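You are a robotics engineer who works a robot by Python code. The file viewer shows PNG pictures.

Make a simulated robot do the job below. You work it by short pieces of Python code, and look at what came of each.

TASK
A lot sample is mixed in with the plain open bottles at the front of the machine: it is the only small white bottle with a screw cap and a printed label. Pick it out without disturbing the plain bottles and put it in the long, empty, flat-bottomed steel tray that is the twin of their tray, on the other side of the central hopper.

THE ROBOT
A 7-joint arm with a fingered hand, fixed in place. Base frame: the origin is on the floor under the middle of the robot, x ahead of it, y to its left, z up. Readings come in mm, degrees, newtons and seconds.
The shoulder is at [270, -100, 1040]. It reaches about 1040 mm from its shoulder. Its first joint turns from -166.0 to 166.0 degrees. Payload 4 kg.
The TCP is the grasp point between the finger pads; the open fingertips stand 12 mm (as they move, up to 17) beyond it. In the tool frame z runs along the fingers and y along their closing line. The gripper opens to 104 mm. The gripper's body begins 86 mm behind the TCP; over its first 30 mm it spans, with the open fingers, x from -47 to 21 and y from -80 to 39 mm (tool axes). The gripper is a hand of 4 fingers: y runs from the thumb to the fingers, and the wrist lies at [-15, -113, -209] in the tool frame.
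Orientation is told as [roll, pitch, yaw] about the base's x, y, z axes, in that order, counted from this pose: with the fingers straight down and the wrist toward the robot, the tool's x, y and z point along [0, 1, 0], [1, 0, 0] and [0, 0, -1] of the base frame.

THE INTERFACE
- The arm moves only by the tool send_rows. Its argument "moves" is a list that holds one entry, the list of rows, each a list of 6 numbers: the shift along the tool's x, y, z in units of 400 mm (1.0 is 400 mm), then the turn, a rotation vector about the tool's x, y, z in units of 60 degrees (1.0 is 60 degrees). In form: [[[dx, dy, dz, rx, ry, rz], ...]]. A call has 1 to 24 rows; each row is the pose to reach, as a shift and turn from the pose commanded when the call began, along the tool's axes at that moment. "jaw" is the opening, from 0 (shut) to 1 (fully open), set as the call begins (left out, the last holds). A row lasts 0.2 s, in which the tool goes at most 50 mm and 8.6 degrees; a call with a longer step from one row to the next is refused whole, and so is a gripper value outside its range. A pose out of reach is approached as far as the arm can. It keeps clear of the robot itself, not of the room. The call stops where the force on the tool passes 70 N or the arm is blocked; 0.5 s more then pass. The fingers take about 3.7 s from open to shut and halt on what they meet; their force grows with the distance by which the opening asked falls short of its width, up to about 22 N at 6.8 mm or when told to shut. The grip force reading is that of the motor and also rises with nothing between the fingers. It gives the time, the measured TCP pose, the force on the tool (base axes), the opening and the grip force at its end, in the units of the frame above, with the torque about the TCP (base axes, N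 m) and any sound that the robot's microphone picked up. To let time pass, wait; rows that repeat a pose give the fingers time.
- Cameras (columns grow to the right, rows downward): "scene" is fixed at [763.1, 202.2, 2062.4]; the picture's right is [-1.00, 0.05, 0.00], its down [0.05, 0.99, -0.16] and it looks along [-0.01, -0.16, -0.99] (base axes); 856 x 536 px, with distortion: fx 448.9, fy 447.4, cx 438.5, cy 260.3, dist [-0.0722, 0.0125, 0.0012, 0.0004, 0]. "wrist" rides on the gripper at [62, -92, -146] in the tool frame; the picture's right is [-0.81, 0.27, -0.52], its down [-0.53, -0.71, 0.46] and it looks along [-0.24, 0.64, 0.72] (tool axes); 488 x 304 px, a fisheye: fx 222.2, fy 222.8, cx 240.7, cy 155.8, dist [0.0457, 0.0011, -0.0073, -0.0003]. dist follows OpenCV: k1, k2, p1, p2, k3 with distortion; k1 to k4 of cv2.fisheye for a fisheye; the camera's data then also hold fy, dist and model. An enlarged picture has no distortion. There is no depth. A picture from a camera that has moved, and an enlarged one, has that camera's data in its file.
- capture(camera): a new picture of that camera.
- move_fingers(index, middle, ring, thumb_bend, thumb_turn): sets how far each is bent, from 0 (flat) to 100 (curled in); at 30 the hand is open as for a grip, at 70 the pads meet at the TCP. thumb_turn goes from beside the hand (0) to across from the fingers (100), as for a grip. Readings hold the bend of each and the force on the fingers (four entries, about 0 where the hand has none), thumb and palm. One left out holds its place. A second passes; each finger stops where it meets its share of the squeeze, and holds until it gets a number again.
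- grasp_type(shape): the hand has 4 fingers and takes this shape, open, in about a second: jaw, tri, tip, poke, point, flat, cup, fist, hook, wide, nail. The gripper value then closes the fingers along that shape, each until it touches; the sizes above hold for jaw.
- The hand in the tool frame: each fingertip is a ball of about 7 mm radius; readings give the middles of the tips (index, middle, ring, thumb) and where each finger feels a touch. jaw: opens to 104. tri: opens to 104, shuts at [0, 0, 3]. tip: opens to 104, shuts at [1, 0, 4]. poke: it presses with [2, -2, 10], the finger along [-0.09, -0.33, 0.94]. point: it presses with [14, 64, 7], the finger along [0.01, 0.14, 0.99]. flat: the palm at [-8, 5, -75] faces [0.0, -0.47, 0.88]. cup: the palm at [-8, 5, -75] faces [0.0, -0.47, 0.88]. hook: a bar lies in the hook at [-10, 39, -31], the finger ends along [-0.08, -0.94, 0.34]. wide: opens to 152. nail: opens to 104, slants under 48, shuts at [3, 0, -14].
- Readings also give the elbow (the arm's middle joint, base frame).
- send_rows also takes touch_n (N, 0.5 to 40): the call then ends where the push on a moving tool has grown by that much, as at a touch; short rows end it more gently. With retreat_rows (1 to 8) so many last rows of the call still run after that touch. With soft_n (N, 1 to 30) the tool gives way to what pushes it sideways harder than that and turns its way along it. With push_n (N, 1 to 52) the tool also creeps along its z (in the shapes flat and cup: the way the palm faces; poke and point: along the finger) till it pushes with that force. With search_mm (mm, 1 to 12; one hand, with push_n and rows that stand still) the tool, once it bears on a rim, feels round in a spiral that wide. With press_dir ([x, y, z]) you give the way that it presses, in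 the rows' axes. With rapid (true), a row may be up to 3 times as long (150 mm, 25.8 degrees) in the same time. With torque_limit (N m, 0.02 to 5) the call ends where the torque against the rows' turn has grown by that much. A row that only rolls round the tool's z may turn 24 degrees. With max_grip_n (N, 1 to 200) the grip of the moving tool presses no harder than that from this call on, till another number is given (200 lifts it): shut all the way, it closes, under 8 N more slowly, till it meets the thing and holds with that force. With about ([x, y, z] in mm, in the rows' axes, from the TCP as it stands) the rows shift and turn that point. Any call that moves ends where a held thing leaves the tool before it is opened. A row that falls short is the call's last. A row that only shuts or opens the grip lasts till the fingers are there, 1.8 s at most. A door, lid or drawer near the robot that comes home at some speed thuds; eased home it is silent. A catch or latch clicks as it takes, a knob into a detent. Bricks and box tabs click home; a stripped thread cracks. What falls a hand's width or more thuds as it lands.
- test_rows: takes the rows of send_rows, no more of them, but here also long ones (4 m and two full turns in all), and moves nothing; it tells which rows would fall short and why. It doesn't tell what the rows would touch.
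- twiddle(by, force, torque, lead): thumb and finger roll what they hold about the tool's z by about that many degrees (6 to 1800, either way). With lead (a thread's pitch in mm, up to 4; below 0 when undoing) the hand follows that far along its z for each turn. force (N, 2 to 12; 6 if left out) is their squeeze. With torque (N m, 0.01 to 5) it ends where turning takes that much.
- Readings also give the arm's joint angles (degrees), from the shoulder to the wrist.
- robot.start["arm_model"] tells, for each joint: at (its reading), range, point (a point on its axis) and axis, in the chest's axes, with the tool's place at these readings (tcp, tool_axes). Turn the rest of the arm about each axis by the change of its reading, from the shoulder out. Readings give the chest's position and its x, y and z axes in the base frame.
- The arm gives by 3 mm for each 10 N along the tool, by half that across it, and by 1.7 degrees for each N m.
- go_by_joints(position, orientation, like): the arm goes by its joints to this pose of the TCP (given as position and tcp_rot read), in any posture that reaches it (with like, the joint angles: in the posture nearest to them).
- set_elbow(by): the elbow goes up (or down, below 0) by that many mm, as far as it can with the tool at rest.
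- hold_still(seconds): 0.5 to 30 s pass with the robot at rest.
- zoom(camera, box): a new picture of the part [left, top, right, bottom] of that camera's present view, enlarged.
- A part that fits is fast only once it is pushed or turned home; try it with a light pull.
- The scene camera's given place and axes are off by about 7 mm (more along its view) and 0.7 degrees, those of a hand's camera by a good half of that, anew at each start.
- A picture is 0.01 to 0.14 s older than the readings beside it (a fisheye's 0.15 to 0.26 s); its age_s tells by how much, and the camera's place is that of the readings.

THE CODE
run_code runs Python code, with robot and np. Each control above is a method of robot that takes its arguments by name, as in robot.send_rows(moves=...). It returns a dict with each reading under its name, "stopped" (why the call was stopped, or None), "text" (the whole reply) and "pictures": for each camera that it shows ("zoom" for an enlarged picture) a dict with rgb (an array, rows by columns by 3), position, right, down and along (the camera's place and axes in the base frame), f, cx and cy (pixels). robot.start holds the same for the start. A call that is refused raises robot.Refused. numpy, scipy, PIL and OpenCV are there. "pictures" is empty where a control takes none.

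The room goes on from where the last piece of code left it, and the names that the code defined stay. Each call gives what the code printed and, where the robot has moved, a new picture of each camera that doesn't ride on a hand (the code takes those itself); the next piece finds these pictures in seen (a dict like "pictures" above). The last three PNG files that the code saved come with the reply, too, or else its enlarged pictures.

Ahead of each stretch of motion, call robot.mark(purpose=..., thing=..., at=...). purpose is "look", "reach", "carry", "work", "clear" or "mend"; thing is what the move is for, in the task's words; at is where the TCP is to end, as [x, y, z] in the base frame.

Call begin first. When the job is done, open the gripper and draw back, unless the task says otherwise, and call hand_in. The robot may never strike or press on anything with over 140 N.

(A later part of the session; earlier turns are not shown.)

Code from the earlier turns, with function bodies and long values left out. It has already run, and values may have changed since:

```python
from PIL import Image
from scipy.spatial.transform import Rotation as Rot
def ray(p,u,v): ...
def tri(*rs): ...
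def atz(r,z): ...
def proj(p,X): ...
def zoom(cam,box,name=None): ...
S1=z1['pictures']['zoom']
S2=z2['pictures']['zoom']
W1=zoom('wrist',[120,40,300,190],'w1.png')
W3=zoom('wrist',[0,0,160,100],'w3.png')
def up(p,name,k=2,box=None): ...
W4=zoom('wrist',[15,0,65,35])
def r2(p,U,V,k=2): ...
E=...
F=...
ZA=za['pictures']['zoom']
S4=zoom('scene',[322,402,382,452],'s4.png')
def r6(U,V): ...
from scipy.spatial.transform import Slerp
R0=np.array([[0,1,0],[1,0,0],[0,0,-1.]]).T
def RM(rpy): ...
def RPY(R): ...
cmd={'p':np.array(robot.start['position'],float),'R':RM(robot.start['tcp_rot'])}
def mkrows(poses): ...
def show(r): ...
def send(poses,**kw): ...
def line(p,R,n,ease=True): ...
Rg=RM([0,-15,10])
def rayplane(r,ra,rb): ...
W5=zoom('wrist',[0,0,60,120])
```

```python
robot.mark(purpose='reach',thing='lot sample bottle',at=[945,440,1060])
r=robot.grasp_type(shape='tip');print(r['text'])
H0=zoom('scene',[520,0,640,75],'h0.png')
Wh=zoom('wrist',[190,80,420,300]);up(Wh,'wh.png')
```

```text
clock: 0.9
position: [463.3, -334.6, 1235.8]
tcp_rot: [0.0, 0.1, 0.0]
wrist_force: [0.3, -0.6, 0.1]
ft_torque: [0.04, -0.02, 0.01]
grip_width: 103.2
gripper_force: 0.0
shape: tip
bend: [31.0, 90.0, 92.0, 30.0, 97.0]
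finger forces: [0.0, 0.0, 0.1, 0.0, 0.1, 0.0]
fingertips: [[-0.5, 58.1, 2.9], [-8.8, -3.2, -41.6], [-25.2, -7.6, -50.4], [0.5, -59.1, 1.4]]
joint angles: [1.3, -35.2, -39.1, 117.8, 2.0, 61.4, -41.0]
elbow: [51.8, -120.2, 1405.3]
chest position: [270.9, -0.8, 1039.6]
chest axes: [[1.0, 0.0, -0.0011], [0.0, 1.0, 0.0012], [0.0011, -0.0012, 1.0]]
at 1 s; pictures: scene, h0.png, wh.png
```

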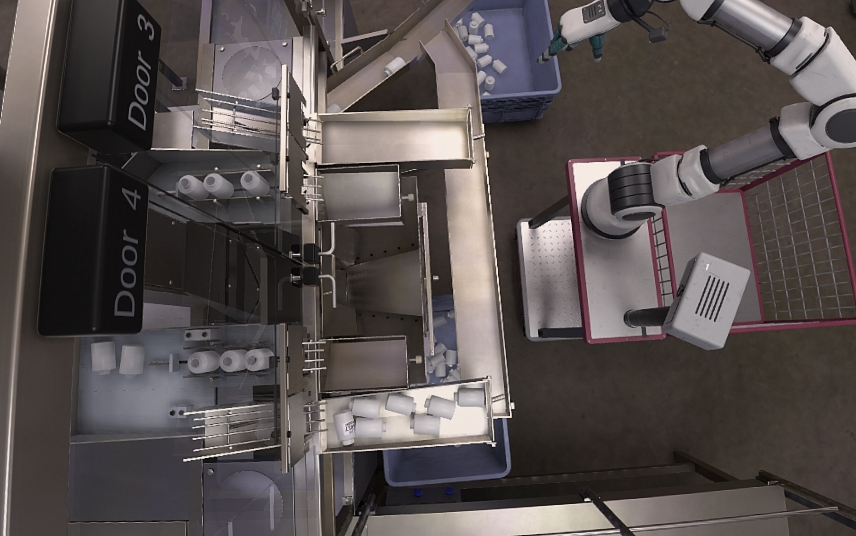

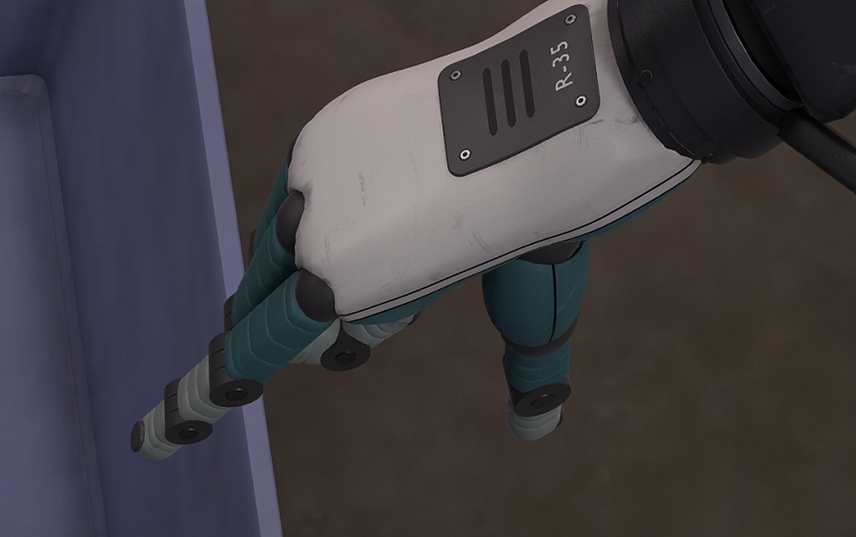

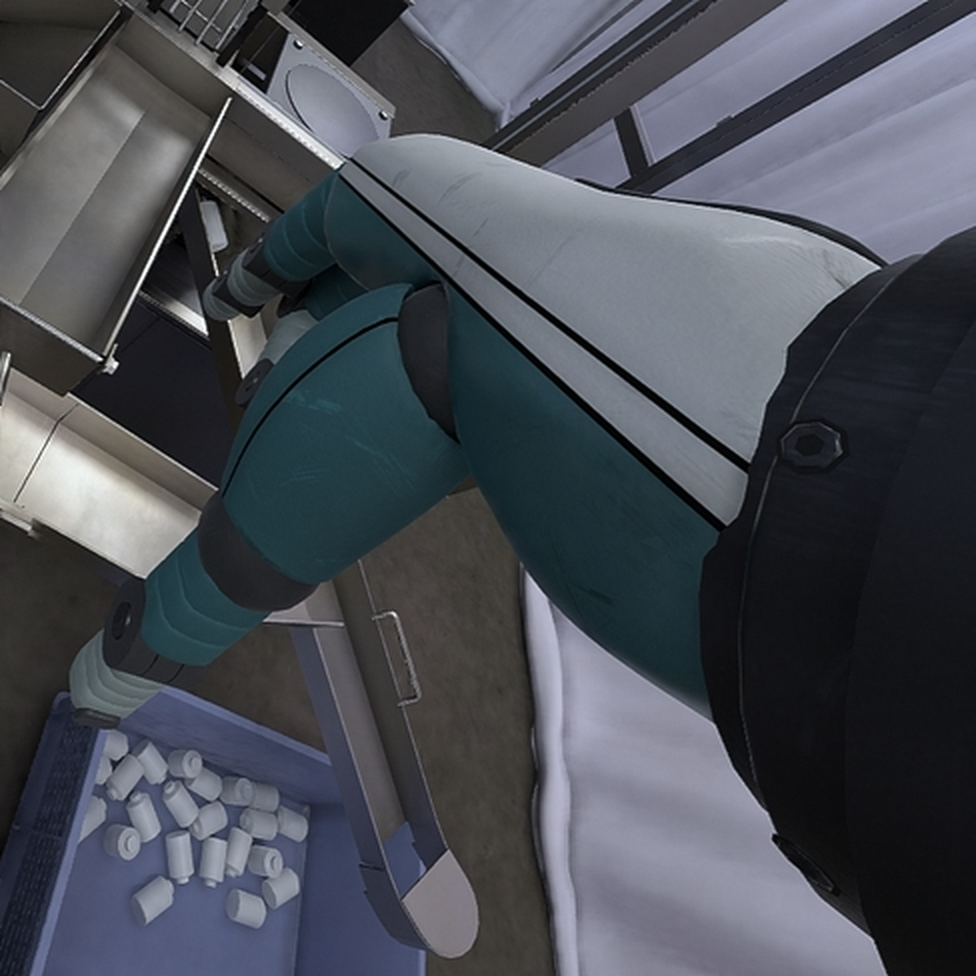

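```python
def totool(X,r): return (RM(r['tcp_rot']).T@(np.array(X)-np.array(r['position']))).round(1)
def tobase(x,r): return (RM(r['tcp_rot'])@np.array(x,float)+np.array(r['position'])).round(1)
for n,a,b in [('mid DIP',(345,355),(252,381)),('idx DIP',(190,431),(220,304)),('idx PIP',(237,394),(252,256)),('thumb IP',(544,402),(120,620)),('thumb tip',(535,415),(103,690)),('idx tip',(156,437),(222,303))]:
    X,e=tri(ray(H0,*a),r2(Wh,*b));print(n,totool(X,r),e)
print(proj(H0,[tobase(t,r) for t in r['fingertips']]))
print(proj(Wh,[tobase(t,r) for t in r['fingertips']])*2+.5)
```

```text
mid DIP [ -6.2  10.1 -27. ] [3.0, 3.0]
idx DIP [-1.2 51.3 -1.5] [2.4, 2.4]
idx PIP [  6.6  44.9 -30.9] [2.3, 2.3]
thumb IP [  4.7 -53.3 -17. ] [2.1, 2.1]
thumb tip [ -7.3 -60.8   7.8] [2.2, 2.2]
idx tip [-4.9 59.8  6.3] [2.3, 2.3]
[[166.01218998 450.66815878]
 [402.67622213 325.00417591]
 [421.06455993 254.8737589 ]
 [541.229      432.48265931]]
[[222.874975   295.44382362]
 [300.74269553 409.47715201]
 [380.96417346 448.77441418]
 [ 98.56635344 665.82891209]]
at 1 s; pictures: none, as the robot has not moved
```

```python
robot.mark(purpose='reach',thing='lot sample bottle',at=[958,441,1055])
r=send(line([958,441,1055],Rg,24),jaw=0.385)
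rA=r
WA=robot.capture(camera='wrist')['pictures']['wrist'];up(WA,'wa.png',3)
c=proj(WA,[990,430,965])[0];print(c)
WA1=zoom('wrist',[int(c[0]-45),int(c[1]-45),int(c[0]+45),int(c[1]+45)]);up(WA1,'wa1.png')
SA=zoom('scene',[305,390,425,470],'sa.png')
```

```text
clock: 6.9
position: [957.1, 441.2, 1057.1]
tcp_rot: [-0.1, -14.9, 10.0]
wrist_force: [0.2, 0.5, -0.7]
ft_torque: [0.0, 0.02, -0.05]
grip_width: 39.1
gripper_force: 0.0
shape: tip
bend: [54.0, 93.0, 95.0, 55.0, 100.0]
finger forces: [0.0, 0.0, 0.0, 0.0, 0.0, 0.0]
fingertips: [[0.5, 27.1, 4.4], [-9.4, -4.0, -46.9], [-25.1, -7.2, -54.5], [0.3, -28.1, 3.3]]
joint angles: [-24.5, 56.4, 46.9, 54.0, -86.4, 55.1, 70.3]
elbow: [592.1, 80.6, 1253.0]
joints allow a turn about the tool's z of: [30.0, -80.0]
chest position: [272.6, 1.5, 1039.5]
chest axes: [[1.0, 0.0001, -0.0019], [-0.0001, 1.0, -0.0003], [0.0019, 0.0003, 1.0]]
[211.92683872 225.94456235]
at 7 s; pictures: scene, wa.png, wa1.png, sa.png
```

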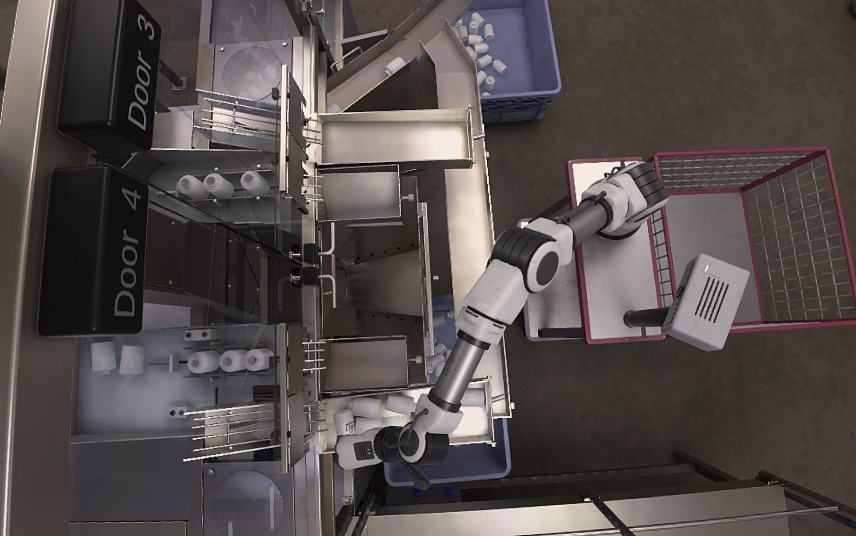

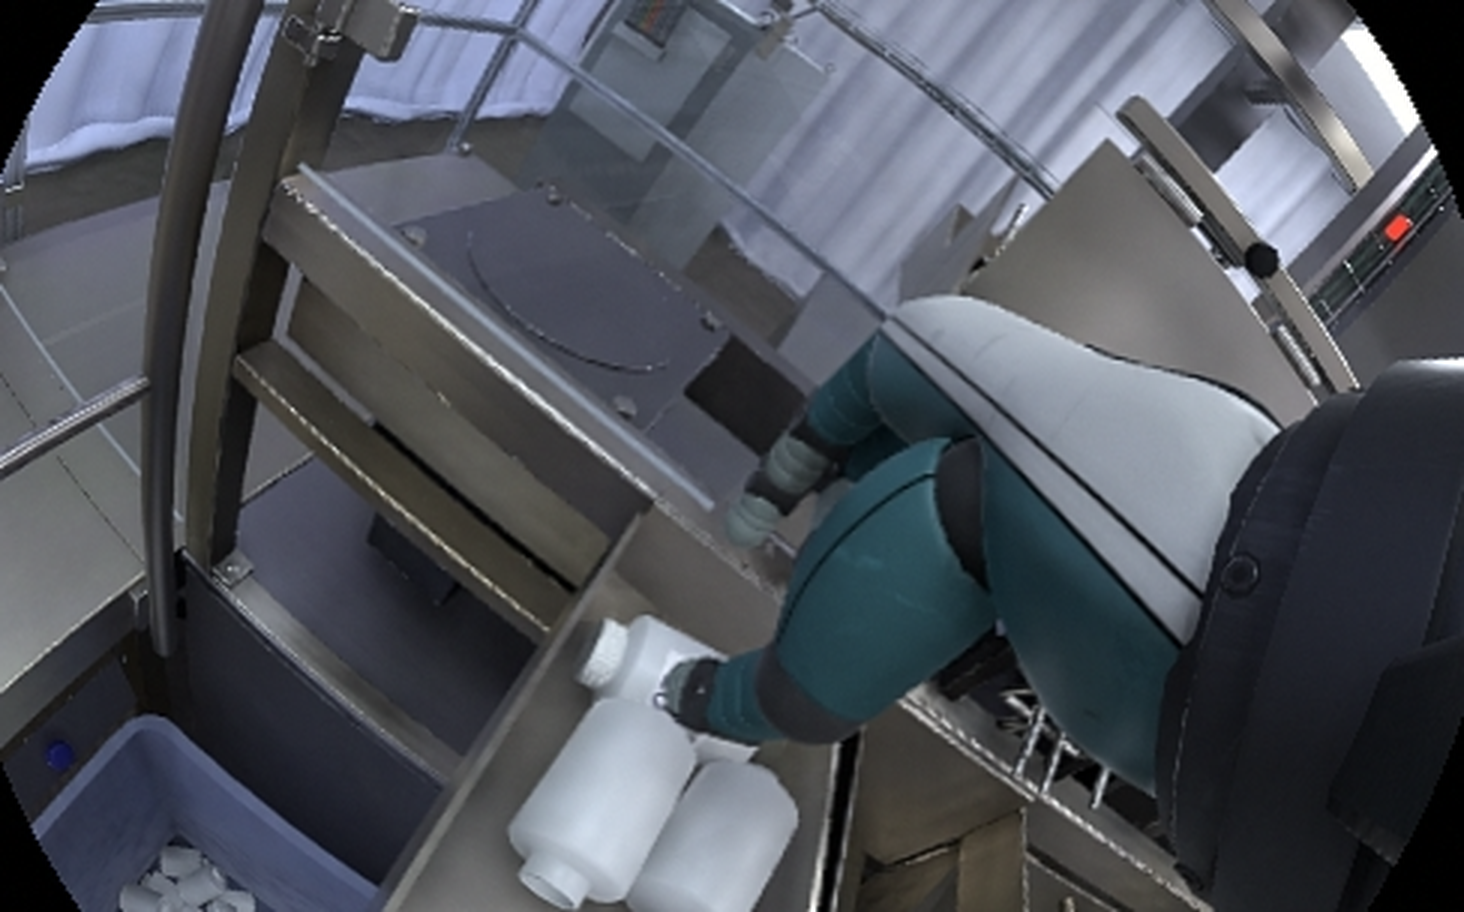

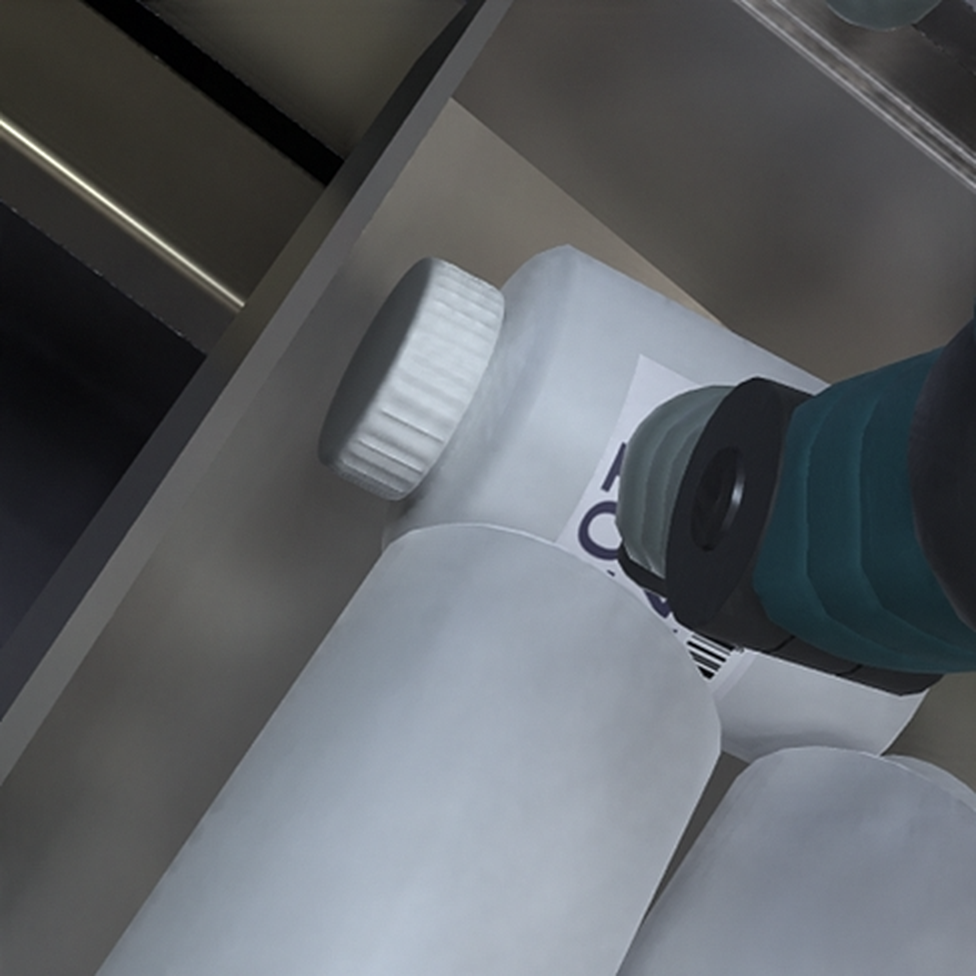

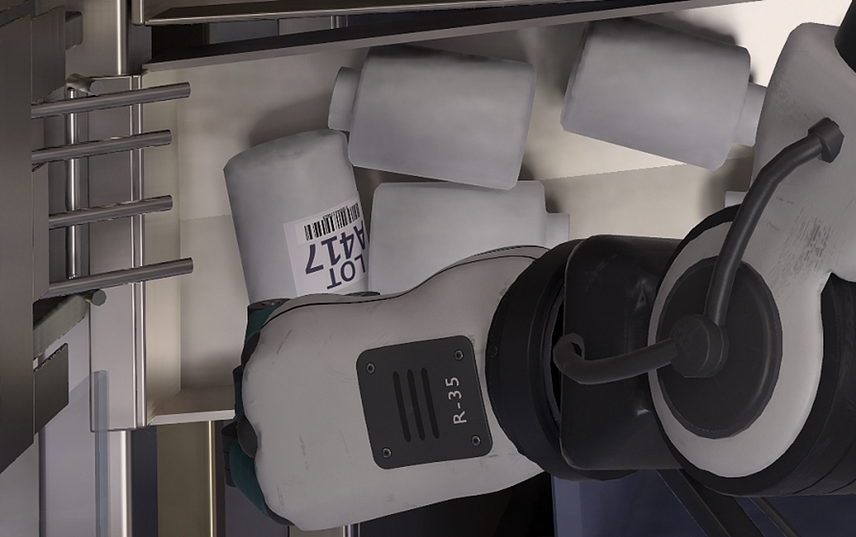

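```python
from PIL import ImageDraw
def circ(c,ax,rad,n=48):
    ax=np.array(ax,float);ax/=np.linalg.norm(ax);u=np.cross(ax,[0.01,0.02,1]);u/=np.linalg.norm(u);v=np.cross(ax,u)
    t=np.linspace(0,2*np.pi,n+1);return np.array(c)+rad*(np.outer(np.cos(t),u)+np.outer(np.sin(t),v))
def overlay(p,name,curves,k=2):
    im=Image.fromarray(p['rgb']);im=im.resize((im.width*k,im.height*k),Image.LANCZOS);d=ImageDraw.Draw(im)
    for c,col in curves:
        q=(proj(p,c)+.5)*k-.5;d.line([tuple(x) for x in q],fill=col,width=1)
    im.save(name)
def ball(p,c,rad): return circ(c,np.array(c)-p['position'],rad)
WA2=zoom('wrist',[180,150,275,245])
overlay(WA2,'wa2.png',[(ball(WA2,tobase(rA['fingertips'][i],rA),rad),'red') for i,rad in ((0,7.3),(3,8.3))])
WA3=zoom('wrist',[150,215,290,303]);up(WA3,'wa3.png')
WA4=zoom('wrist',[260,200,400,303]);up(WA4,'wa4.png')
print('label corner',tri(ray(S4,351,356),r2(WA1,640,355)))
print('floor corner',tri(ray(S4,162,497),r2(WA1,450,97)))
```

```text
label corner (array([993. , 427.5, 987. ]), [1.2, 1.2])
floor corner (array([1043.1,  461.8,  952.3]), [0.4, 0.4])
at 7 s; pictures: wa2.png, wa3.png, wa4.png
```

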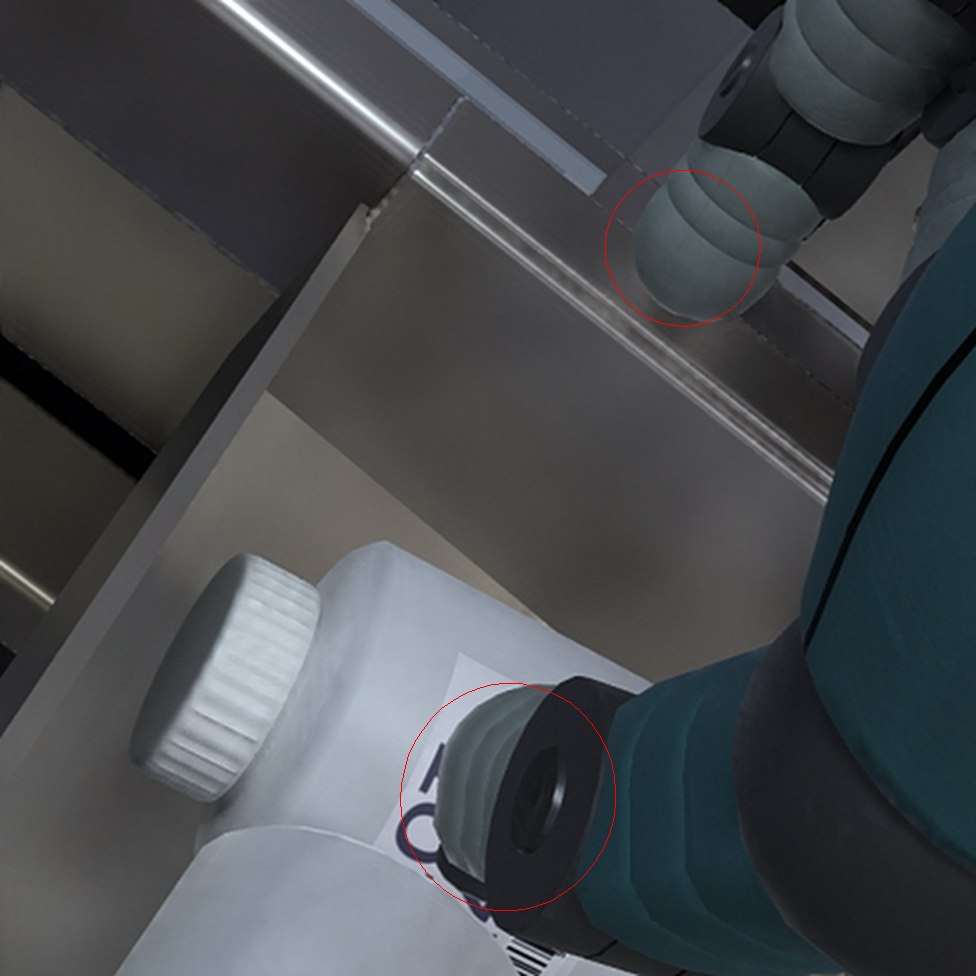

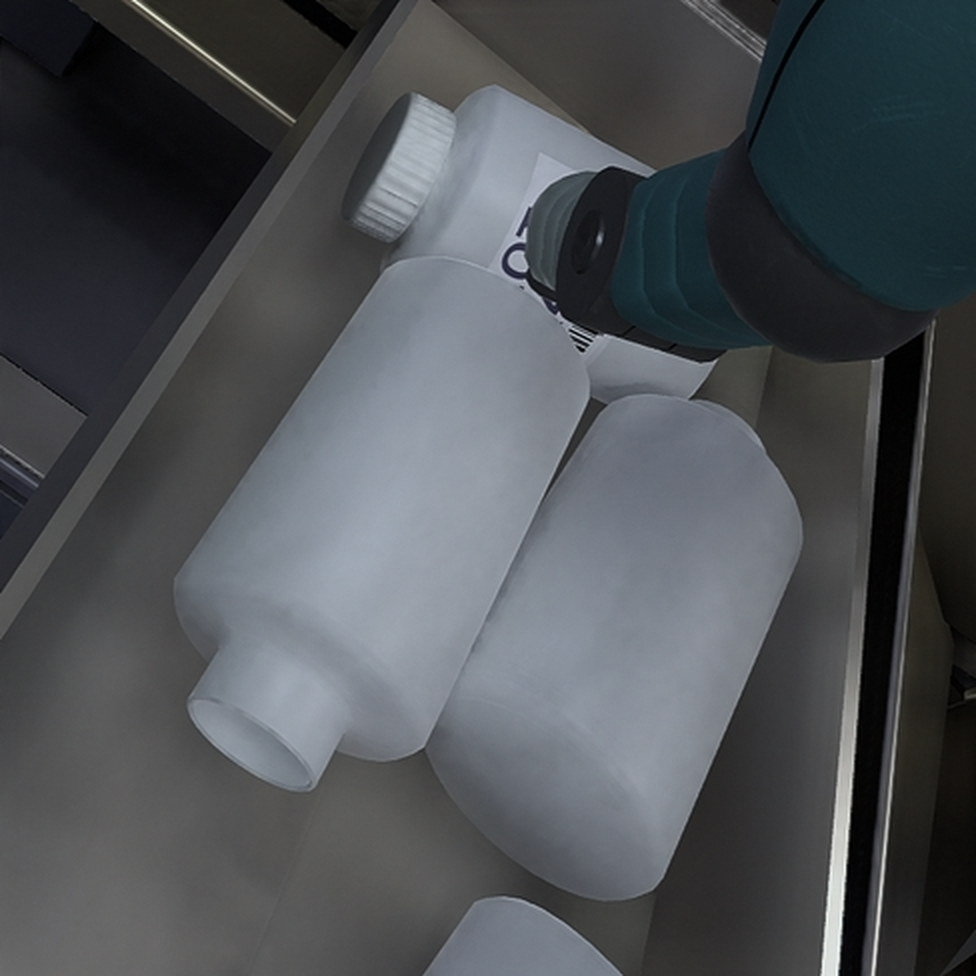

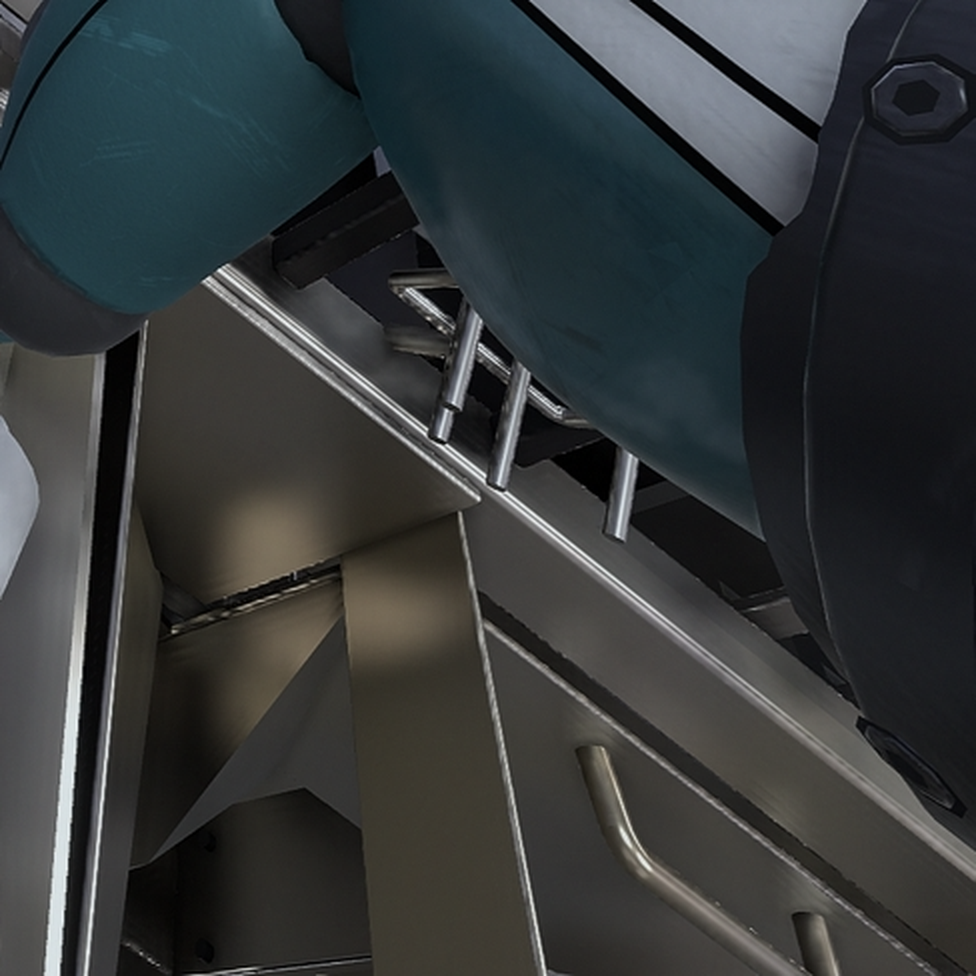

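```python
from scipy.optimize import least_squares
def corr(p,e):
    M=np.stack([p['right'],p['down'],p['along']],1).astype(float)
    M2=M@Rot.from_rotvec(e[3:],degrees=True).as_matrix()
    q=dict(p);q['position']=np.array(p['position'])+M@e[:3];q['right'],q['down'],q['along']=M2.T
    return q
def isS(p): return p['position'][2]>2000
def RY(x,p,u,v):
    if isS(p): return ray(corr(p,x[:6]),u,v)
    return r2(corr(p,x[6:12]),u,v)
pts=[]
for k,(a,b) in E.items():
    if k not in('seam far','far+'): pts.append([(S2,*a),(W1,*b)])
for k,(a,b) in F.items():
    if k not in('rod3b','lab7','far+'): pts.append([(S1,*a),(W4,*b)])
pts.append([(S4,351,356),(WA1,640,355)])
pts.append([(S4,362,307),(W4,500+592/3,540+327/3)])
pts.append([(S4,363,259),(W4,500+640/3,540+367/3)])
pts.append([(S1,52,434),(W4,703,606),(WA2,364,210)])
pts.append([(SA,92,428),(WA2,463,97)])
pts.append([(ZA,552/1.5,335/1.5),(WA4,452,406)])
pts.append([(ZA,550/1.5,255/1.5),(WA4,615,536)])
def trif(rs):
    A=np.zeros((3,3));b=np.zeros(3)
    for o,d in rs:
        M=np.eye(3)-np.outer(d,d);A+=M;b+=M@o
    return np.linalg.solve(A,b)
def axis(h,e): h,e=np.radians([h,e]);return np.array([np.cos(h)*np.cos(e),np.sin(h)*np.cos(e),np.sin(e)])
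def dline(r,c,a): n=np.cross(r[1],a);return abs((r[0]-c)@n)/np.linalg.norm(n)
def dcirc(r,c,a,R):
    P=circ(c,a,R,720)-r[0];return np.linalg.norm(np.cross(P,r[1]),axis=1).min()
obs={'co':[(WA1,q) for q in [(432,257),(400,285),(360,345),(330,405),(318,448),(328,468),(348,442),(383,387),(413,327),(431,277)]]+[(S4,q) for q in [(333,452),(350,461),(390,455),(425,442),(452,421)]],
 'ci':[(WA1,q) for q in [(503,295),(497,340),(470,405),(440,460),(405,497)]]+[(S4,q) for q in [(326,414),(360,412),(400,400),(444,381)]],
 'cs':[(WA1,(470,272)),(WA1,(360,487)),(S4,(328,432)),(S4,(449,400))],
 'bs':[(WA1,q) for q in [(572,247),(700,313),(828,385)]]+[(S4,q) for q in [(232,150),(257,277),(282,402),(439,145),(448,185)]],
 'As':[(WA3,q) for q in [(372,283),(275,425),(180,570),(585,405),(510,570),(430,738)]]+[(S4,q) for q in [(490,165),(600,164),(730,162),(480,374),(600,372),(730,370)]],
 'Ab':[(WA1,q) for q in [(400,537),(455,523),(550,540),(640,597),(715,700)]]+[(S4,q) for q in [(470,180),(465,270),(465,360)]]}
def res(x):
    out=list(x[:6]/[5,5,9,.5,.5,.5])+list(x[6:12]/[2.5,2.5,3,.3,.3,.3])
    for o in pts:
        rs=[RY(x,*q) for q in o];X=trif(rs)
        for r_ in rs: out+=list(np.cross(X-r_[0],r_[1])/1.0)
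    for i,uv,s_ in ((0,(707,250),.3),(3,(538,792),.7)):
        r_=RY(x,WA2,*uv);out+=list(np.cross(tobase(rA['fingertips'][i],rA)-r_[0],r_[1])/s_)
    c=x[12:15];a=axis(x[15],x[16]);rc,lc,Rb=x[17:20]
    cA=x[20:23];aA=axis(x[23],x[24]);RA=x[25]
    for p,q in obs['co']: out.append(dcirc(RY(x,p,*q),c,a,rc)/.4)
    for p,q in obs['ci']: out.append(dcirc(RY(x,p,*q),c-a*lc,a,rc)/.4)
    for p,q in obs['cs']: out.append((dline(RY(x,p,*q),c,a)-rc)/.3)
    for p,q in obs['bs']: out.append((dline(RY(x,p,*q),c,a)-Rb)/.3)
    for p,q in obs['As']: out.append((dline(RY(x,p,*q),cA,aA)-RA)/.3)
    for p,q in obs['Ab']: out.append(dcirc(RY(x,p,*q),cA,aA,RA-.7)/.6)
    return np.array(out)
x0=np.r_[np.zeros(12),988,450,965,101,0,14,10,22,970,414,963,0,4,21.5]
sol=least_squares(res,x0,loss='soft_l1',diff_step=None,x_scale=1.0,max_nfev=80)
X_=sol.x;np.set_printoptions(suppress=True,precision=2);print(sol.cost,X_)
def model(x):
    c=x[12:15];a=axis(x[15],x[16]);rc,lc,Rb=x[17:20];cA=x[20:23];aA=axis(x[23],x[24]);RA=x[25]
    return [(circ(c,a,rc),'red'),(circ(c-a*lc,a,rc),'red'),(circ(c-a*15,a,Rb),'yellow'),(circ(c-a*72,a,Rb),'yellow'),(circ(cA,aA,RA),'lime'),(circ(cA-aA*60,aA,RA),'lime')]
overlay(corr(WA3,X_[6:12]),'o1.png',model(X_));overlay(corr(S4,X_[:6]),'o2.png',model(X_))
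```

```text
17.286391036316942 [ -0.11  -1.64  -3.45  -0.37   0.3    0.25  -2.2    0.9   -0.89   0.32
  -0.02   0.03 984.98 454.84 967.08  99.5   -2.6   13.69   9.99  22.42
 966.3  419.71 966.06  -3.42   4.88  22.41]
at 7 s; pictures: o1.png, o2.png
```

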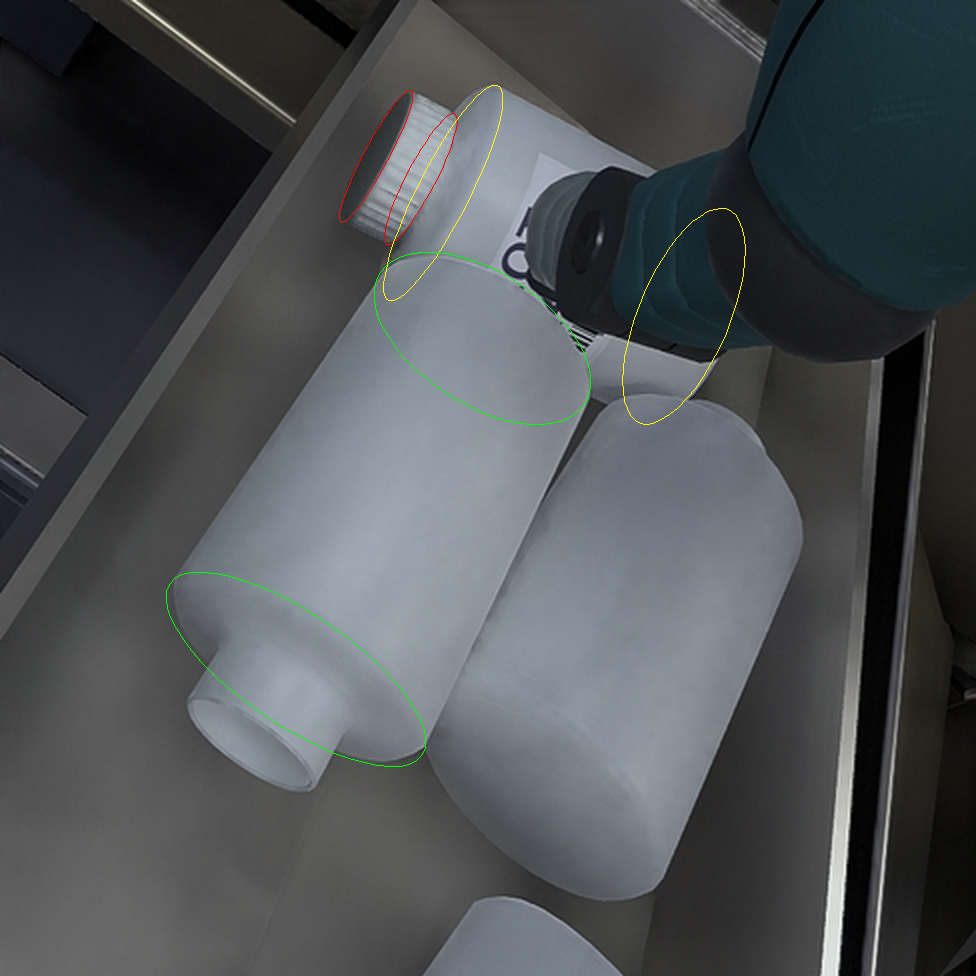

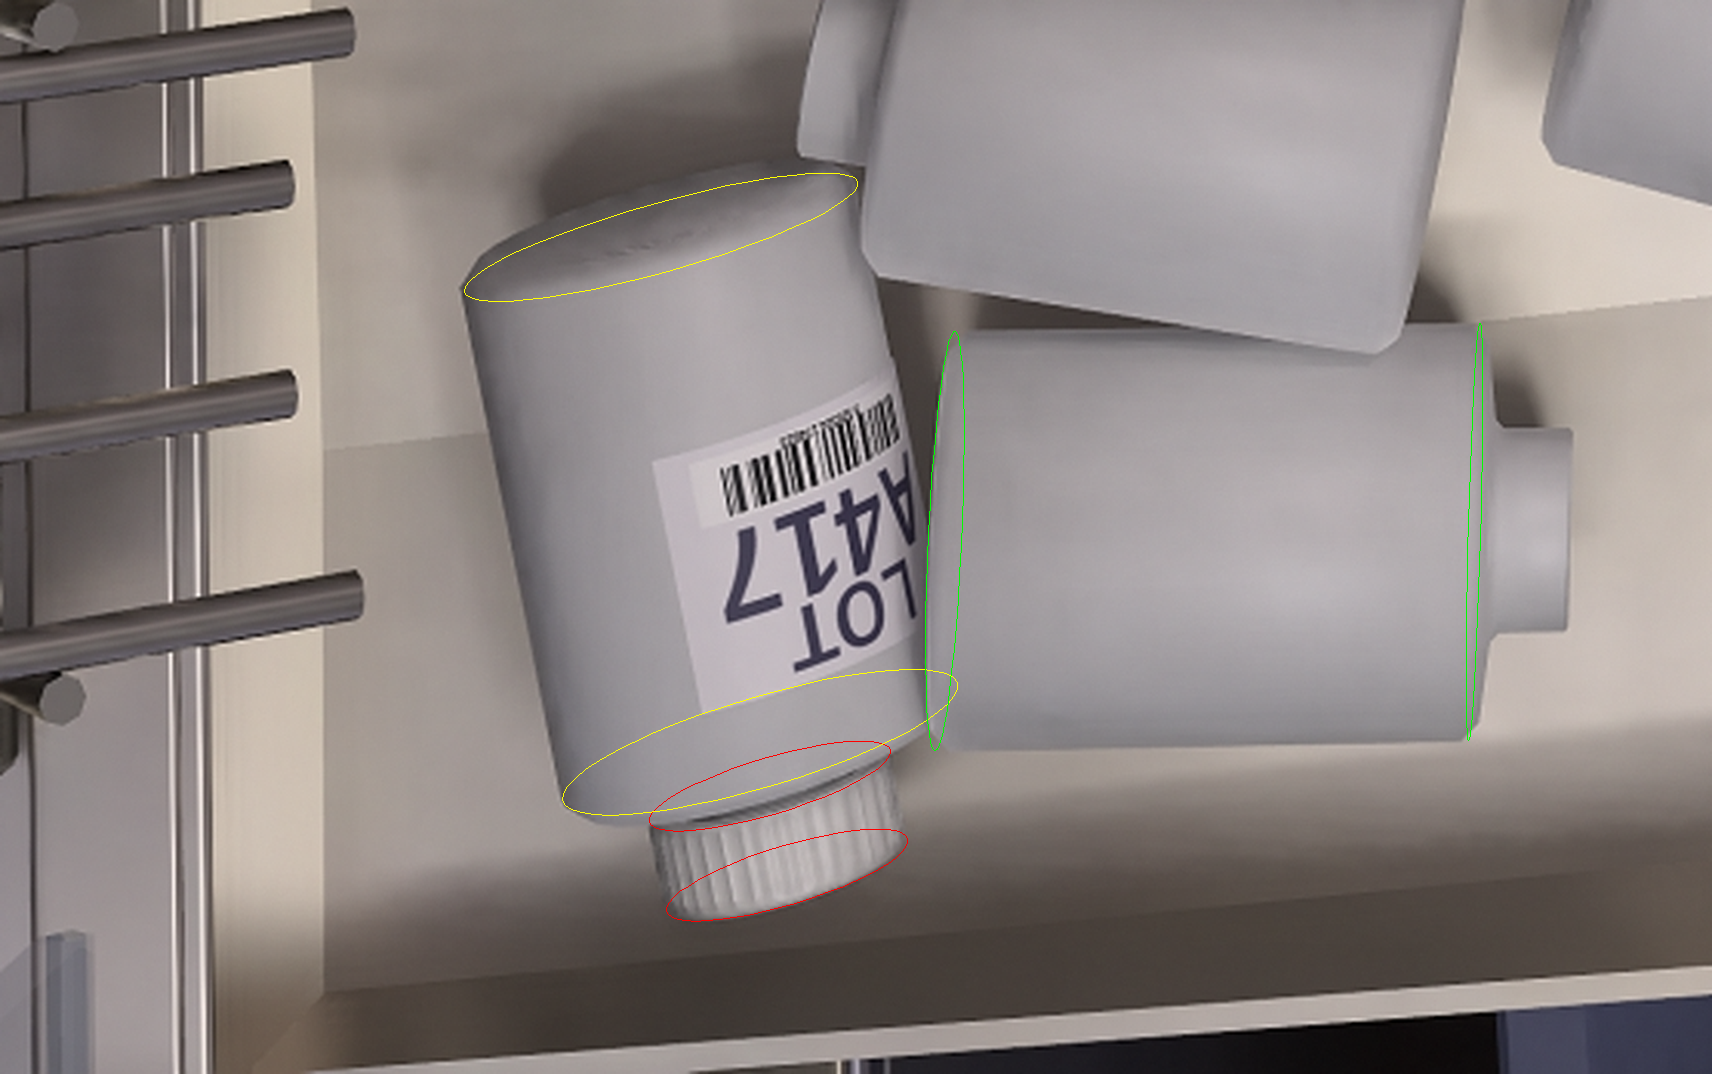

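```python
def T(*o): return tri(*[RY(X_,*q) for q in o])
def Z(p,u,v,z): return atz(RY(X_,p,u,v),z)
for k,(a,b) in F.items(): print('F',k,T((S1,*a),(W4,*b)))
for k,(a,b) in E.items(): print('E',k,T((S2,*a),(W1,*b)))
print('floor corner',T((S4,162,497),(WA1,450,97)))
for uv in [(345,262),(200,485),(5,780)]:
    o,d=RY(X_,WA1,*uv);ra,rb=RY(X_,S4,130,533),RY(X_,S4,855,483);n=np.cross(ra[1],rb[1]);print('rim inner',o+d*((ra[0]-o)@n)/(d@n))
print('rod back',Z(S4,0,330,1045),Z(S4,180,298,1034))
rT={'position':[463.3,-334.6,1235.8],'tcp_rot':[0,.1,0]}
for n,a,b in [('mid DIP',(345,355),(252,381)),('idx DIP',(190,431),(220,304)),('idx PIP',(237,394),(252,256)),('thumb IP',(544,402),(120,620))]:
    X,e=T((H0,*a),(Wh,*b));print(n,totool(X,rT),e)
for n,uv in [('ring edge',(255,303)),('ring mcp',(278,305)),('ring front',(246,320)),('mid mcp',(250,345)),('mid front',(234,385)),('idx mcp',(247,435)),('idx pip',(228,440)),('idx edge',(262,515))]:
    print(n,[totool(Z(SA,*uv,z),rA) for z in (1110,1130,1150)])
for n,uv in [('ring mcp',(292,150)),('mid mcp',(293,220)),('idx mcp',(320,292)),('ring pip front',(250,240)),('mid pip front',(226,310))]:
    o,d=RY(X_,H0,*uv)
    print(n,[totool(o+d*((-334.6+xx)-o[1])/d[1],rT) for xx in ((-34,-30) if 'ring' in n else (-12,) if 'mid' in n else (11,))])
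```

```text
F bolt- (array([646.5, 317.9, 986.8]), [0.1, 0.1])
F handle (array([605.2, 374.7, 923.4]), [0.1, 0.1])
F far- (array([1043.5,  350.5,  985.1]), [0.6, 0.6])
F far+ (array([1043.3,  471.1,  987.9]), [1.1, 1.1])
F lab7 (array([983.8, 416.2, 992.4]), [0.4, 0.4])
F rod1 (array([1015.8,  407.1, 1039.7]), [0.7, 0.7])
F rod2 (array([1026.9,  388.9, 1023.8]), [1.1, 1.1])
F rod3 (array([1026.5,  366.4, 1024.2]), [1.2, 1.2])
F rod3b (array([1015.5,  351.8, 1031.5]), [1.6, 1.6])
F knob (array([811.1, 271.8, 922.8]), [0.3, 0.3])
F bin (array([837.5, 333. , 988.3]), [0.3, 0.3])
E bolt- (array([ 645. , -370. ,  986.1]), [0.7, 0.7])
E bolt+ (array([ 645.4, -215.1,  985.9]), [0.2, 0.2])
E handle (array([ 604.3, -313. ,  924.7]), [0.2, 0.2])
E far- (array([1040.8, -369.9,  983.8]), [1.3, 1.3])
E far+ (array([1042.3, -231.8,  988.7]), [0.6, 0.6])
E nearbot+ (array([ 645.6, -224. ,  913.2]), [0.5, 0.5])
E knob (array([ 809.4, -149.9,  922.3]), [0.0, 0.0])
E bin (array([ 836.5, -218.2,  983.7]), [0.9, 0.9])
E rod1 (array([1014.4, -322.6, 1035.7]), [0.4, 0.4])
E rod2 (array([1025.3, -303.9, 1019.8]), [0.8, 0.8])
E rod3 (array([1025. , -282.3, 1019.6]), [0.2, 0.2])
E rod4 (array([1014.7, -264.1, 1036.5]), [0.5, 0.5])
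E seam far (array([1044.2, -306.7,  919.7]), [5.4, 5.4])
floor corner (array([1039.6,  465.8,  955.6]), [1.8, 1.8])
rim inner [975.96 466.31 988.34]
rim inner [942.99 465.8  989.45]
rim inner [910.2  465.45 989.92]
rod back [1051.6  410.5 1045. ] [1016.3  408.4 1034. ]
mid DIP [ -0.5   4.7 -30.5] [1.7, 1.7]
idx DIP [ 4.1 45.8 -4.6] [0.9, 0.9]
idx PIP [ 11.5  39.4 -33.4] [1.0, 1.0]
thumb IP [ 11.5 -57.2 -22.9] [0.2, 0.2]
ring edge [array([-38.6,  27.5, -47.4]), array([-42. ,  27.6, -68. ]), array([-45.5,  27.7, -88.7])]
ring mcp [array([-36.3,  20.7, -49.2]), array([-39.8,  20.9, -69.8]), array([-43.3,  21.2, -90.4])]
ring front [array([-34.1,  31.1, -46.4]), array([-37.7,  31.2, -67.1]), array([-41.3,  31.2, -87.8])]
mid mcp [array([-26.5,  31.3, -46.4]), array([-30.2,  31.4, -67. ]), array([-33.9,  31.5, -87.7])]
mid front [array([-15.9,  38.3, -44.5]), array([-19.8,  38.3, -65.2]), array([-23.8,  38.1, -85.9])]
idx mcp [array([ -0.2,  37.2, -44.8]), array([ -4.5,  37.2, -65.5]), array([ -8.8,  37.1, -86.2])]
idx pip [array([ -0.1,  43.2, -43.2]), array([ -4.4,  43. , -64. ]), array([ -8.7,  42.8, -84.7])]
idx edge [array([ 24.2,  37.4, -44.8]), array([ 19.5,  37.3, -65.5]), array([ 14.7,  37.2, -86.3])]
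ring mcp [array([-34. ,  31.4, -80.3]), array([-30. ,  33.3, -85.6])]
mid mcp [array([-12. ,  33.3, -80.2])]
idx mcp [array([ 11. ,  27.9, -80.3])]
ring pip front [array([-34. ,  33.4, -42. ]), array([-30. ,  35.2, -47.5])]
mid pip front [array([-12. ,  42.5, -41.2])]
at 7 s; pictures: none, as the robot has not moved
```

```python
Rg=RM([0,-15,5])
th=np.array([0.3,-28.1,3.3])
Pg=np.array([961,452.3,961.3])-Rg@th
off=np.array(rA['position'])-cmd['p']
P1=Pg-Rg[:,2]*32
print(Pg,P1,off)
robot.mark(purpose='reach',thing='lot sample bottle',at=P1.round().tolist())
rB=send(line(P1-off,Rg,6))
WB=zoom('wrist',[190,155,280,245])
def tips(p,r): return [(ball(p,tobase(r['fingertips'][i],r),rad),'cyan') for i,rad in ((0,7.),(3,8.))]
q=corr(WB,X_[6:12])
overlay(q,'o1.png',model(X_)+tips(q,rB)+[(np.array([[900,465.3,989.5],[1040,467.1,988]]),'magenta')])
print([tobase(t,rB) for t in rB['fingertips']])
SB=zoom('scene',[305,390,425,470],'sa.png')
```

```text
[987.21 454.29 971.76] [ 978.96  453.57 1002.67] [-0.9  0.2  2.1]
clock: 8.6
position: [978.8, 453.7, 1004.2]
tcp_rot: [-0.2, -14.9, 5.0]
wrist_force: [0.2, -0.4, -0.4]
ft_torque: [0.0, 0.0, -0.01]
grip_width: 39.1
gripper_force: 0.0
shape: tip
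bend: [54.0, 93.0, 95.0, 55.0, 100.0]
finger forces: [0.1, 0.0, 0.0, 0.1, 0.0, 0.0]
fingertips: [[0.5, 27.1, 4.4], [-9.4, -4.0, -46.9], [-25.1, -7.2, -54.5], [0.3, -28.1, 3.3]]
joint angles: [-29.4, 63.3, 42.8, 45.3, -87.6, 56.5, 72.9]
elbow: [597.7, 112.7, 1205.6]
joints allow a turn about the tool's z of: [20.0, -70.0]
chest position: [272.6, 1.6, 1039.5]
chest axes: [[1.0, 0.0, -0.0019], [0.0, 1.0, -0.0005], [0.0019, 0.0005, 1.0]]
[array([1006. ,  456.6, 1006.9]), array([ 963.7,  443.1, 1048.5]), array([ 960.1,  427.1, 1055.1]), array([952.6, 451.7, 993.8])]
at 9 s; pictures: scene, o1.png, sa.png
```

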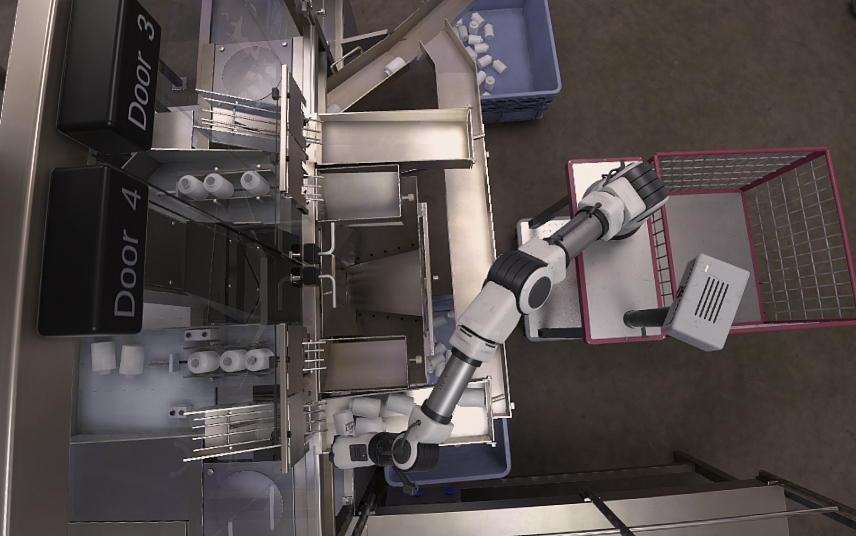

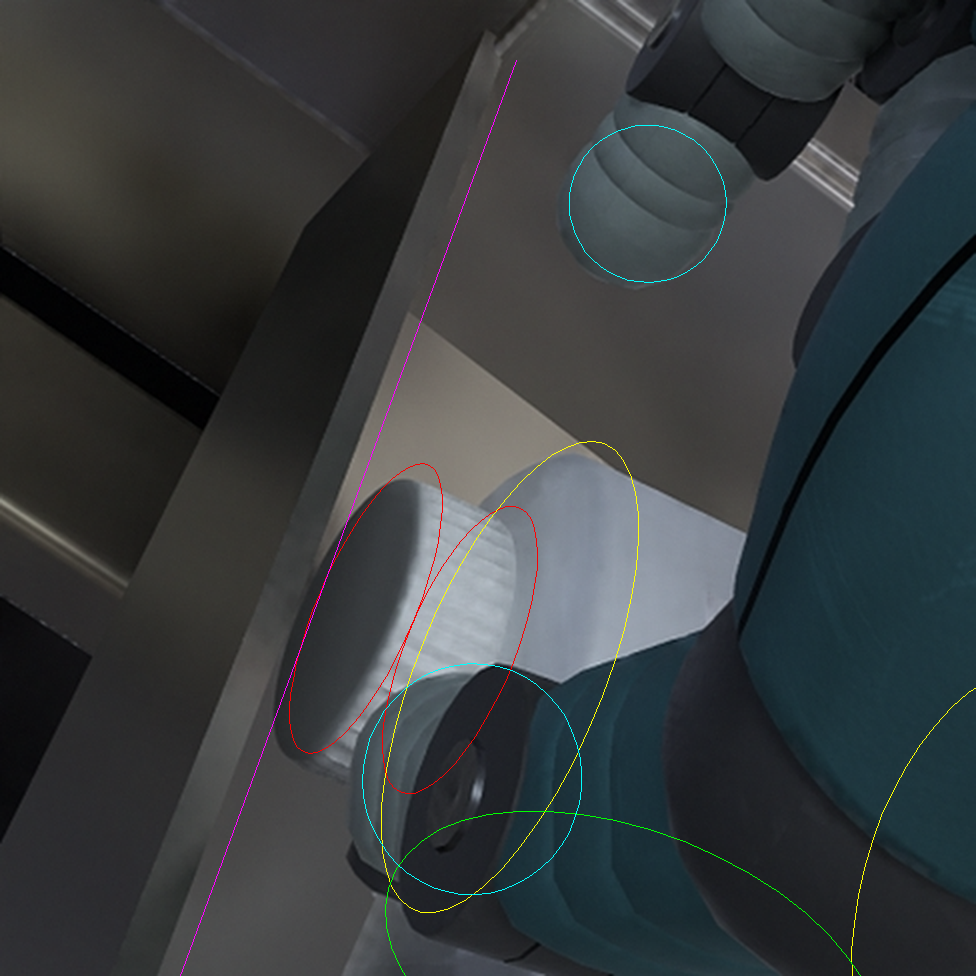

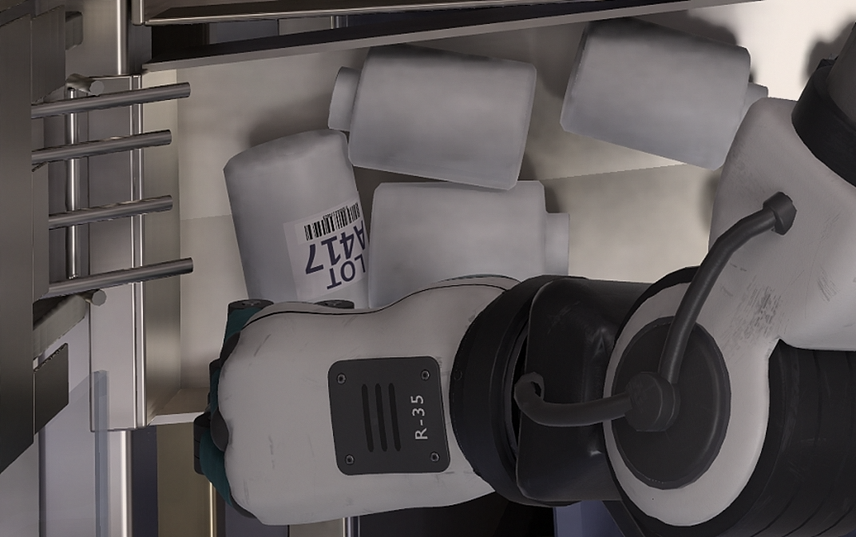

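```python
obs['co']+=[(WB,q) for q in [(405,478),(360,505),(310,585),(280,665),(274,720),(290,762),(338,737),(383,657),(415,567),(424,505)]]
obs['ci']+=[(WB,q) for q in [(515,545),(517,590),(500,655)]]
obs['cs']+=[(WB,(455,498))]
obs['bs']+=[(WB,(600,460)),(WB,(740,528))]
pts.append([(WA2,364,210),(WB,488,35)])
WB2=zoom('wrist',[170,200,300,303])
def res2(x):
    r_=RY(x,WB,637,208)
    return np.r_[res(x),np.cross(tobase(rB['fingertips'][0],rB)-r_[0],r_[1])/.3]
sol=least_squares(res2,X_,loss='soft_l1',max_nfev=60);X_=sol.x;print(sol.cost,X_)
rim=[]
for p,uv in [(WA1,(345,262)),(WA1,(200,485)),(WA1,(5,780)),(WB,(408,312)),(WB,(335,510)),(WB,(165,970))]:
    o,d=RY(X_,p,*uv);ra,rb=RY(X_,S4,130,533),RY(X_,S4,855,483);n=np.cross(ra[1],rb[1]);rim.append(o+d*((ra[0]-o)@n)/(d@n))
print(np.array(rim))
for p,n in ((WB,'o1.png'),(WB2,'o2.png')):
    q=corr(p,X_[6:12]);overlay(q,n,model(X_)+tips(q,rB))
print(totool(WB['position'],rB),totool(WA2['position'],rA),RM(rB['tcp_rot']).T@WB['along']*100,RM(rA['tcp_rot']).T@WA2['along']*100)
```

```text
34.475798145043186 [ -2.32 -12.65  -1.57  -0.92   0.48   0.49  -0.2   -1.91  -1.61  -0.4
  -0.48   0.29 986.78 454.55 962.8   99.38  -2.41  13.91  10.16  22.66
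 967.15 419.05 963.32  -3.67   4.    22.63]
[[ 978.81  466.16  983.96]
 [ 945.13  465.75  985.26]
 [ 911.5   465.52  985.92]
 [1002.7   466.33  983.46]
 [ 976.41  466.06  984.31]
 [ 932.35  465.62  985.69]]
[  64.   -92.1 -146.3] [  63.6  -91.2 -147. ] [-24.41  64.38  72.51] [-24.5   64.4   72.47]
at 9 s; pictures: o1.png, o2.png
```

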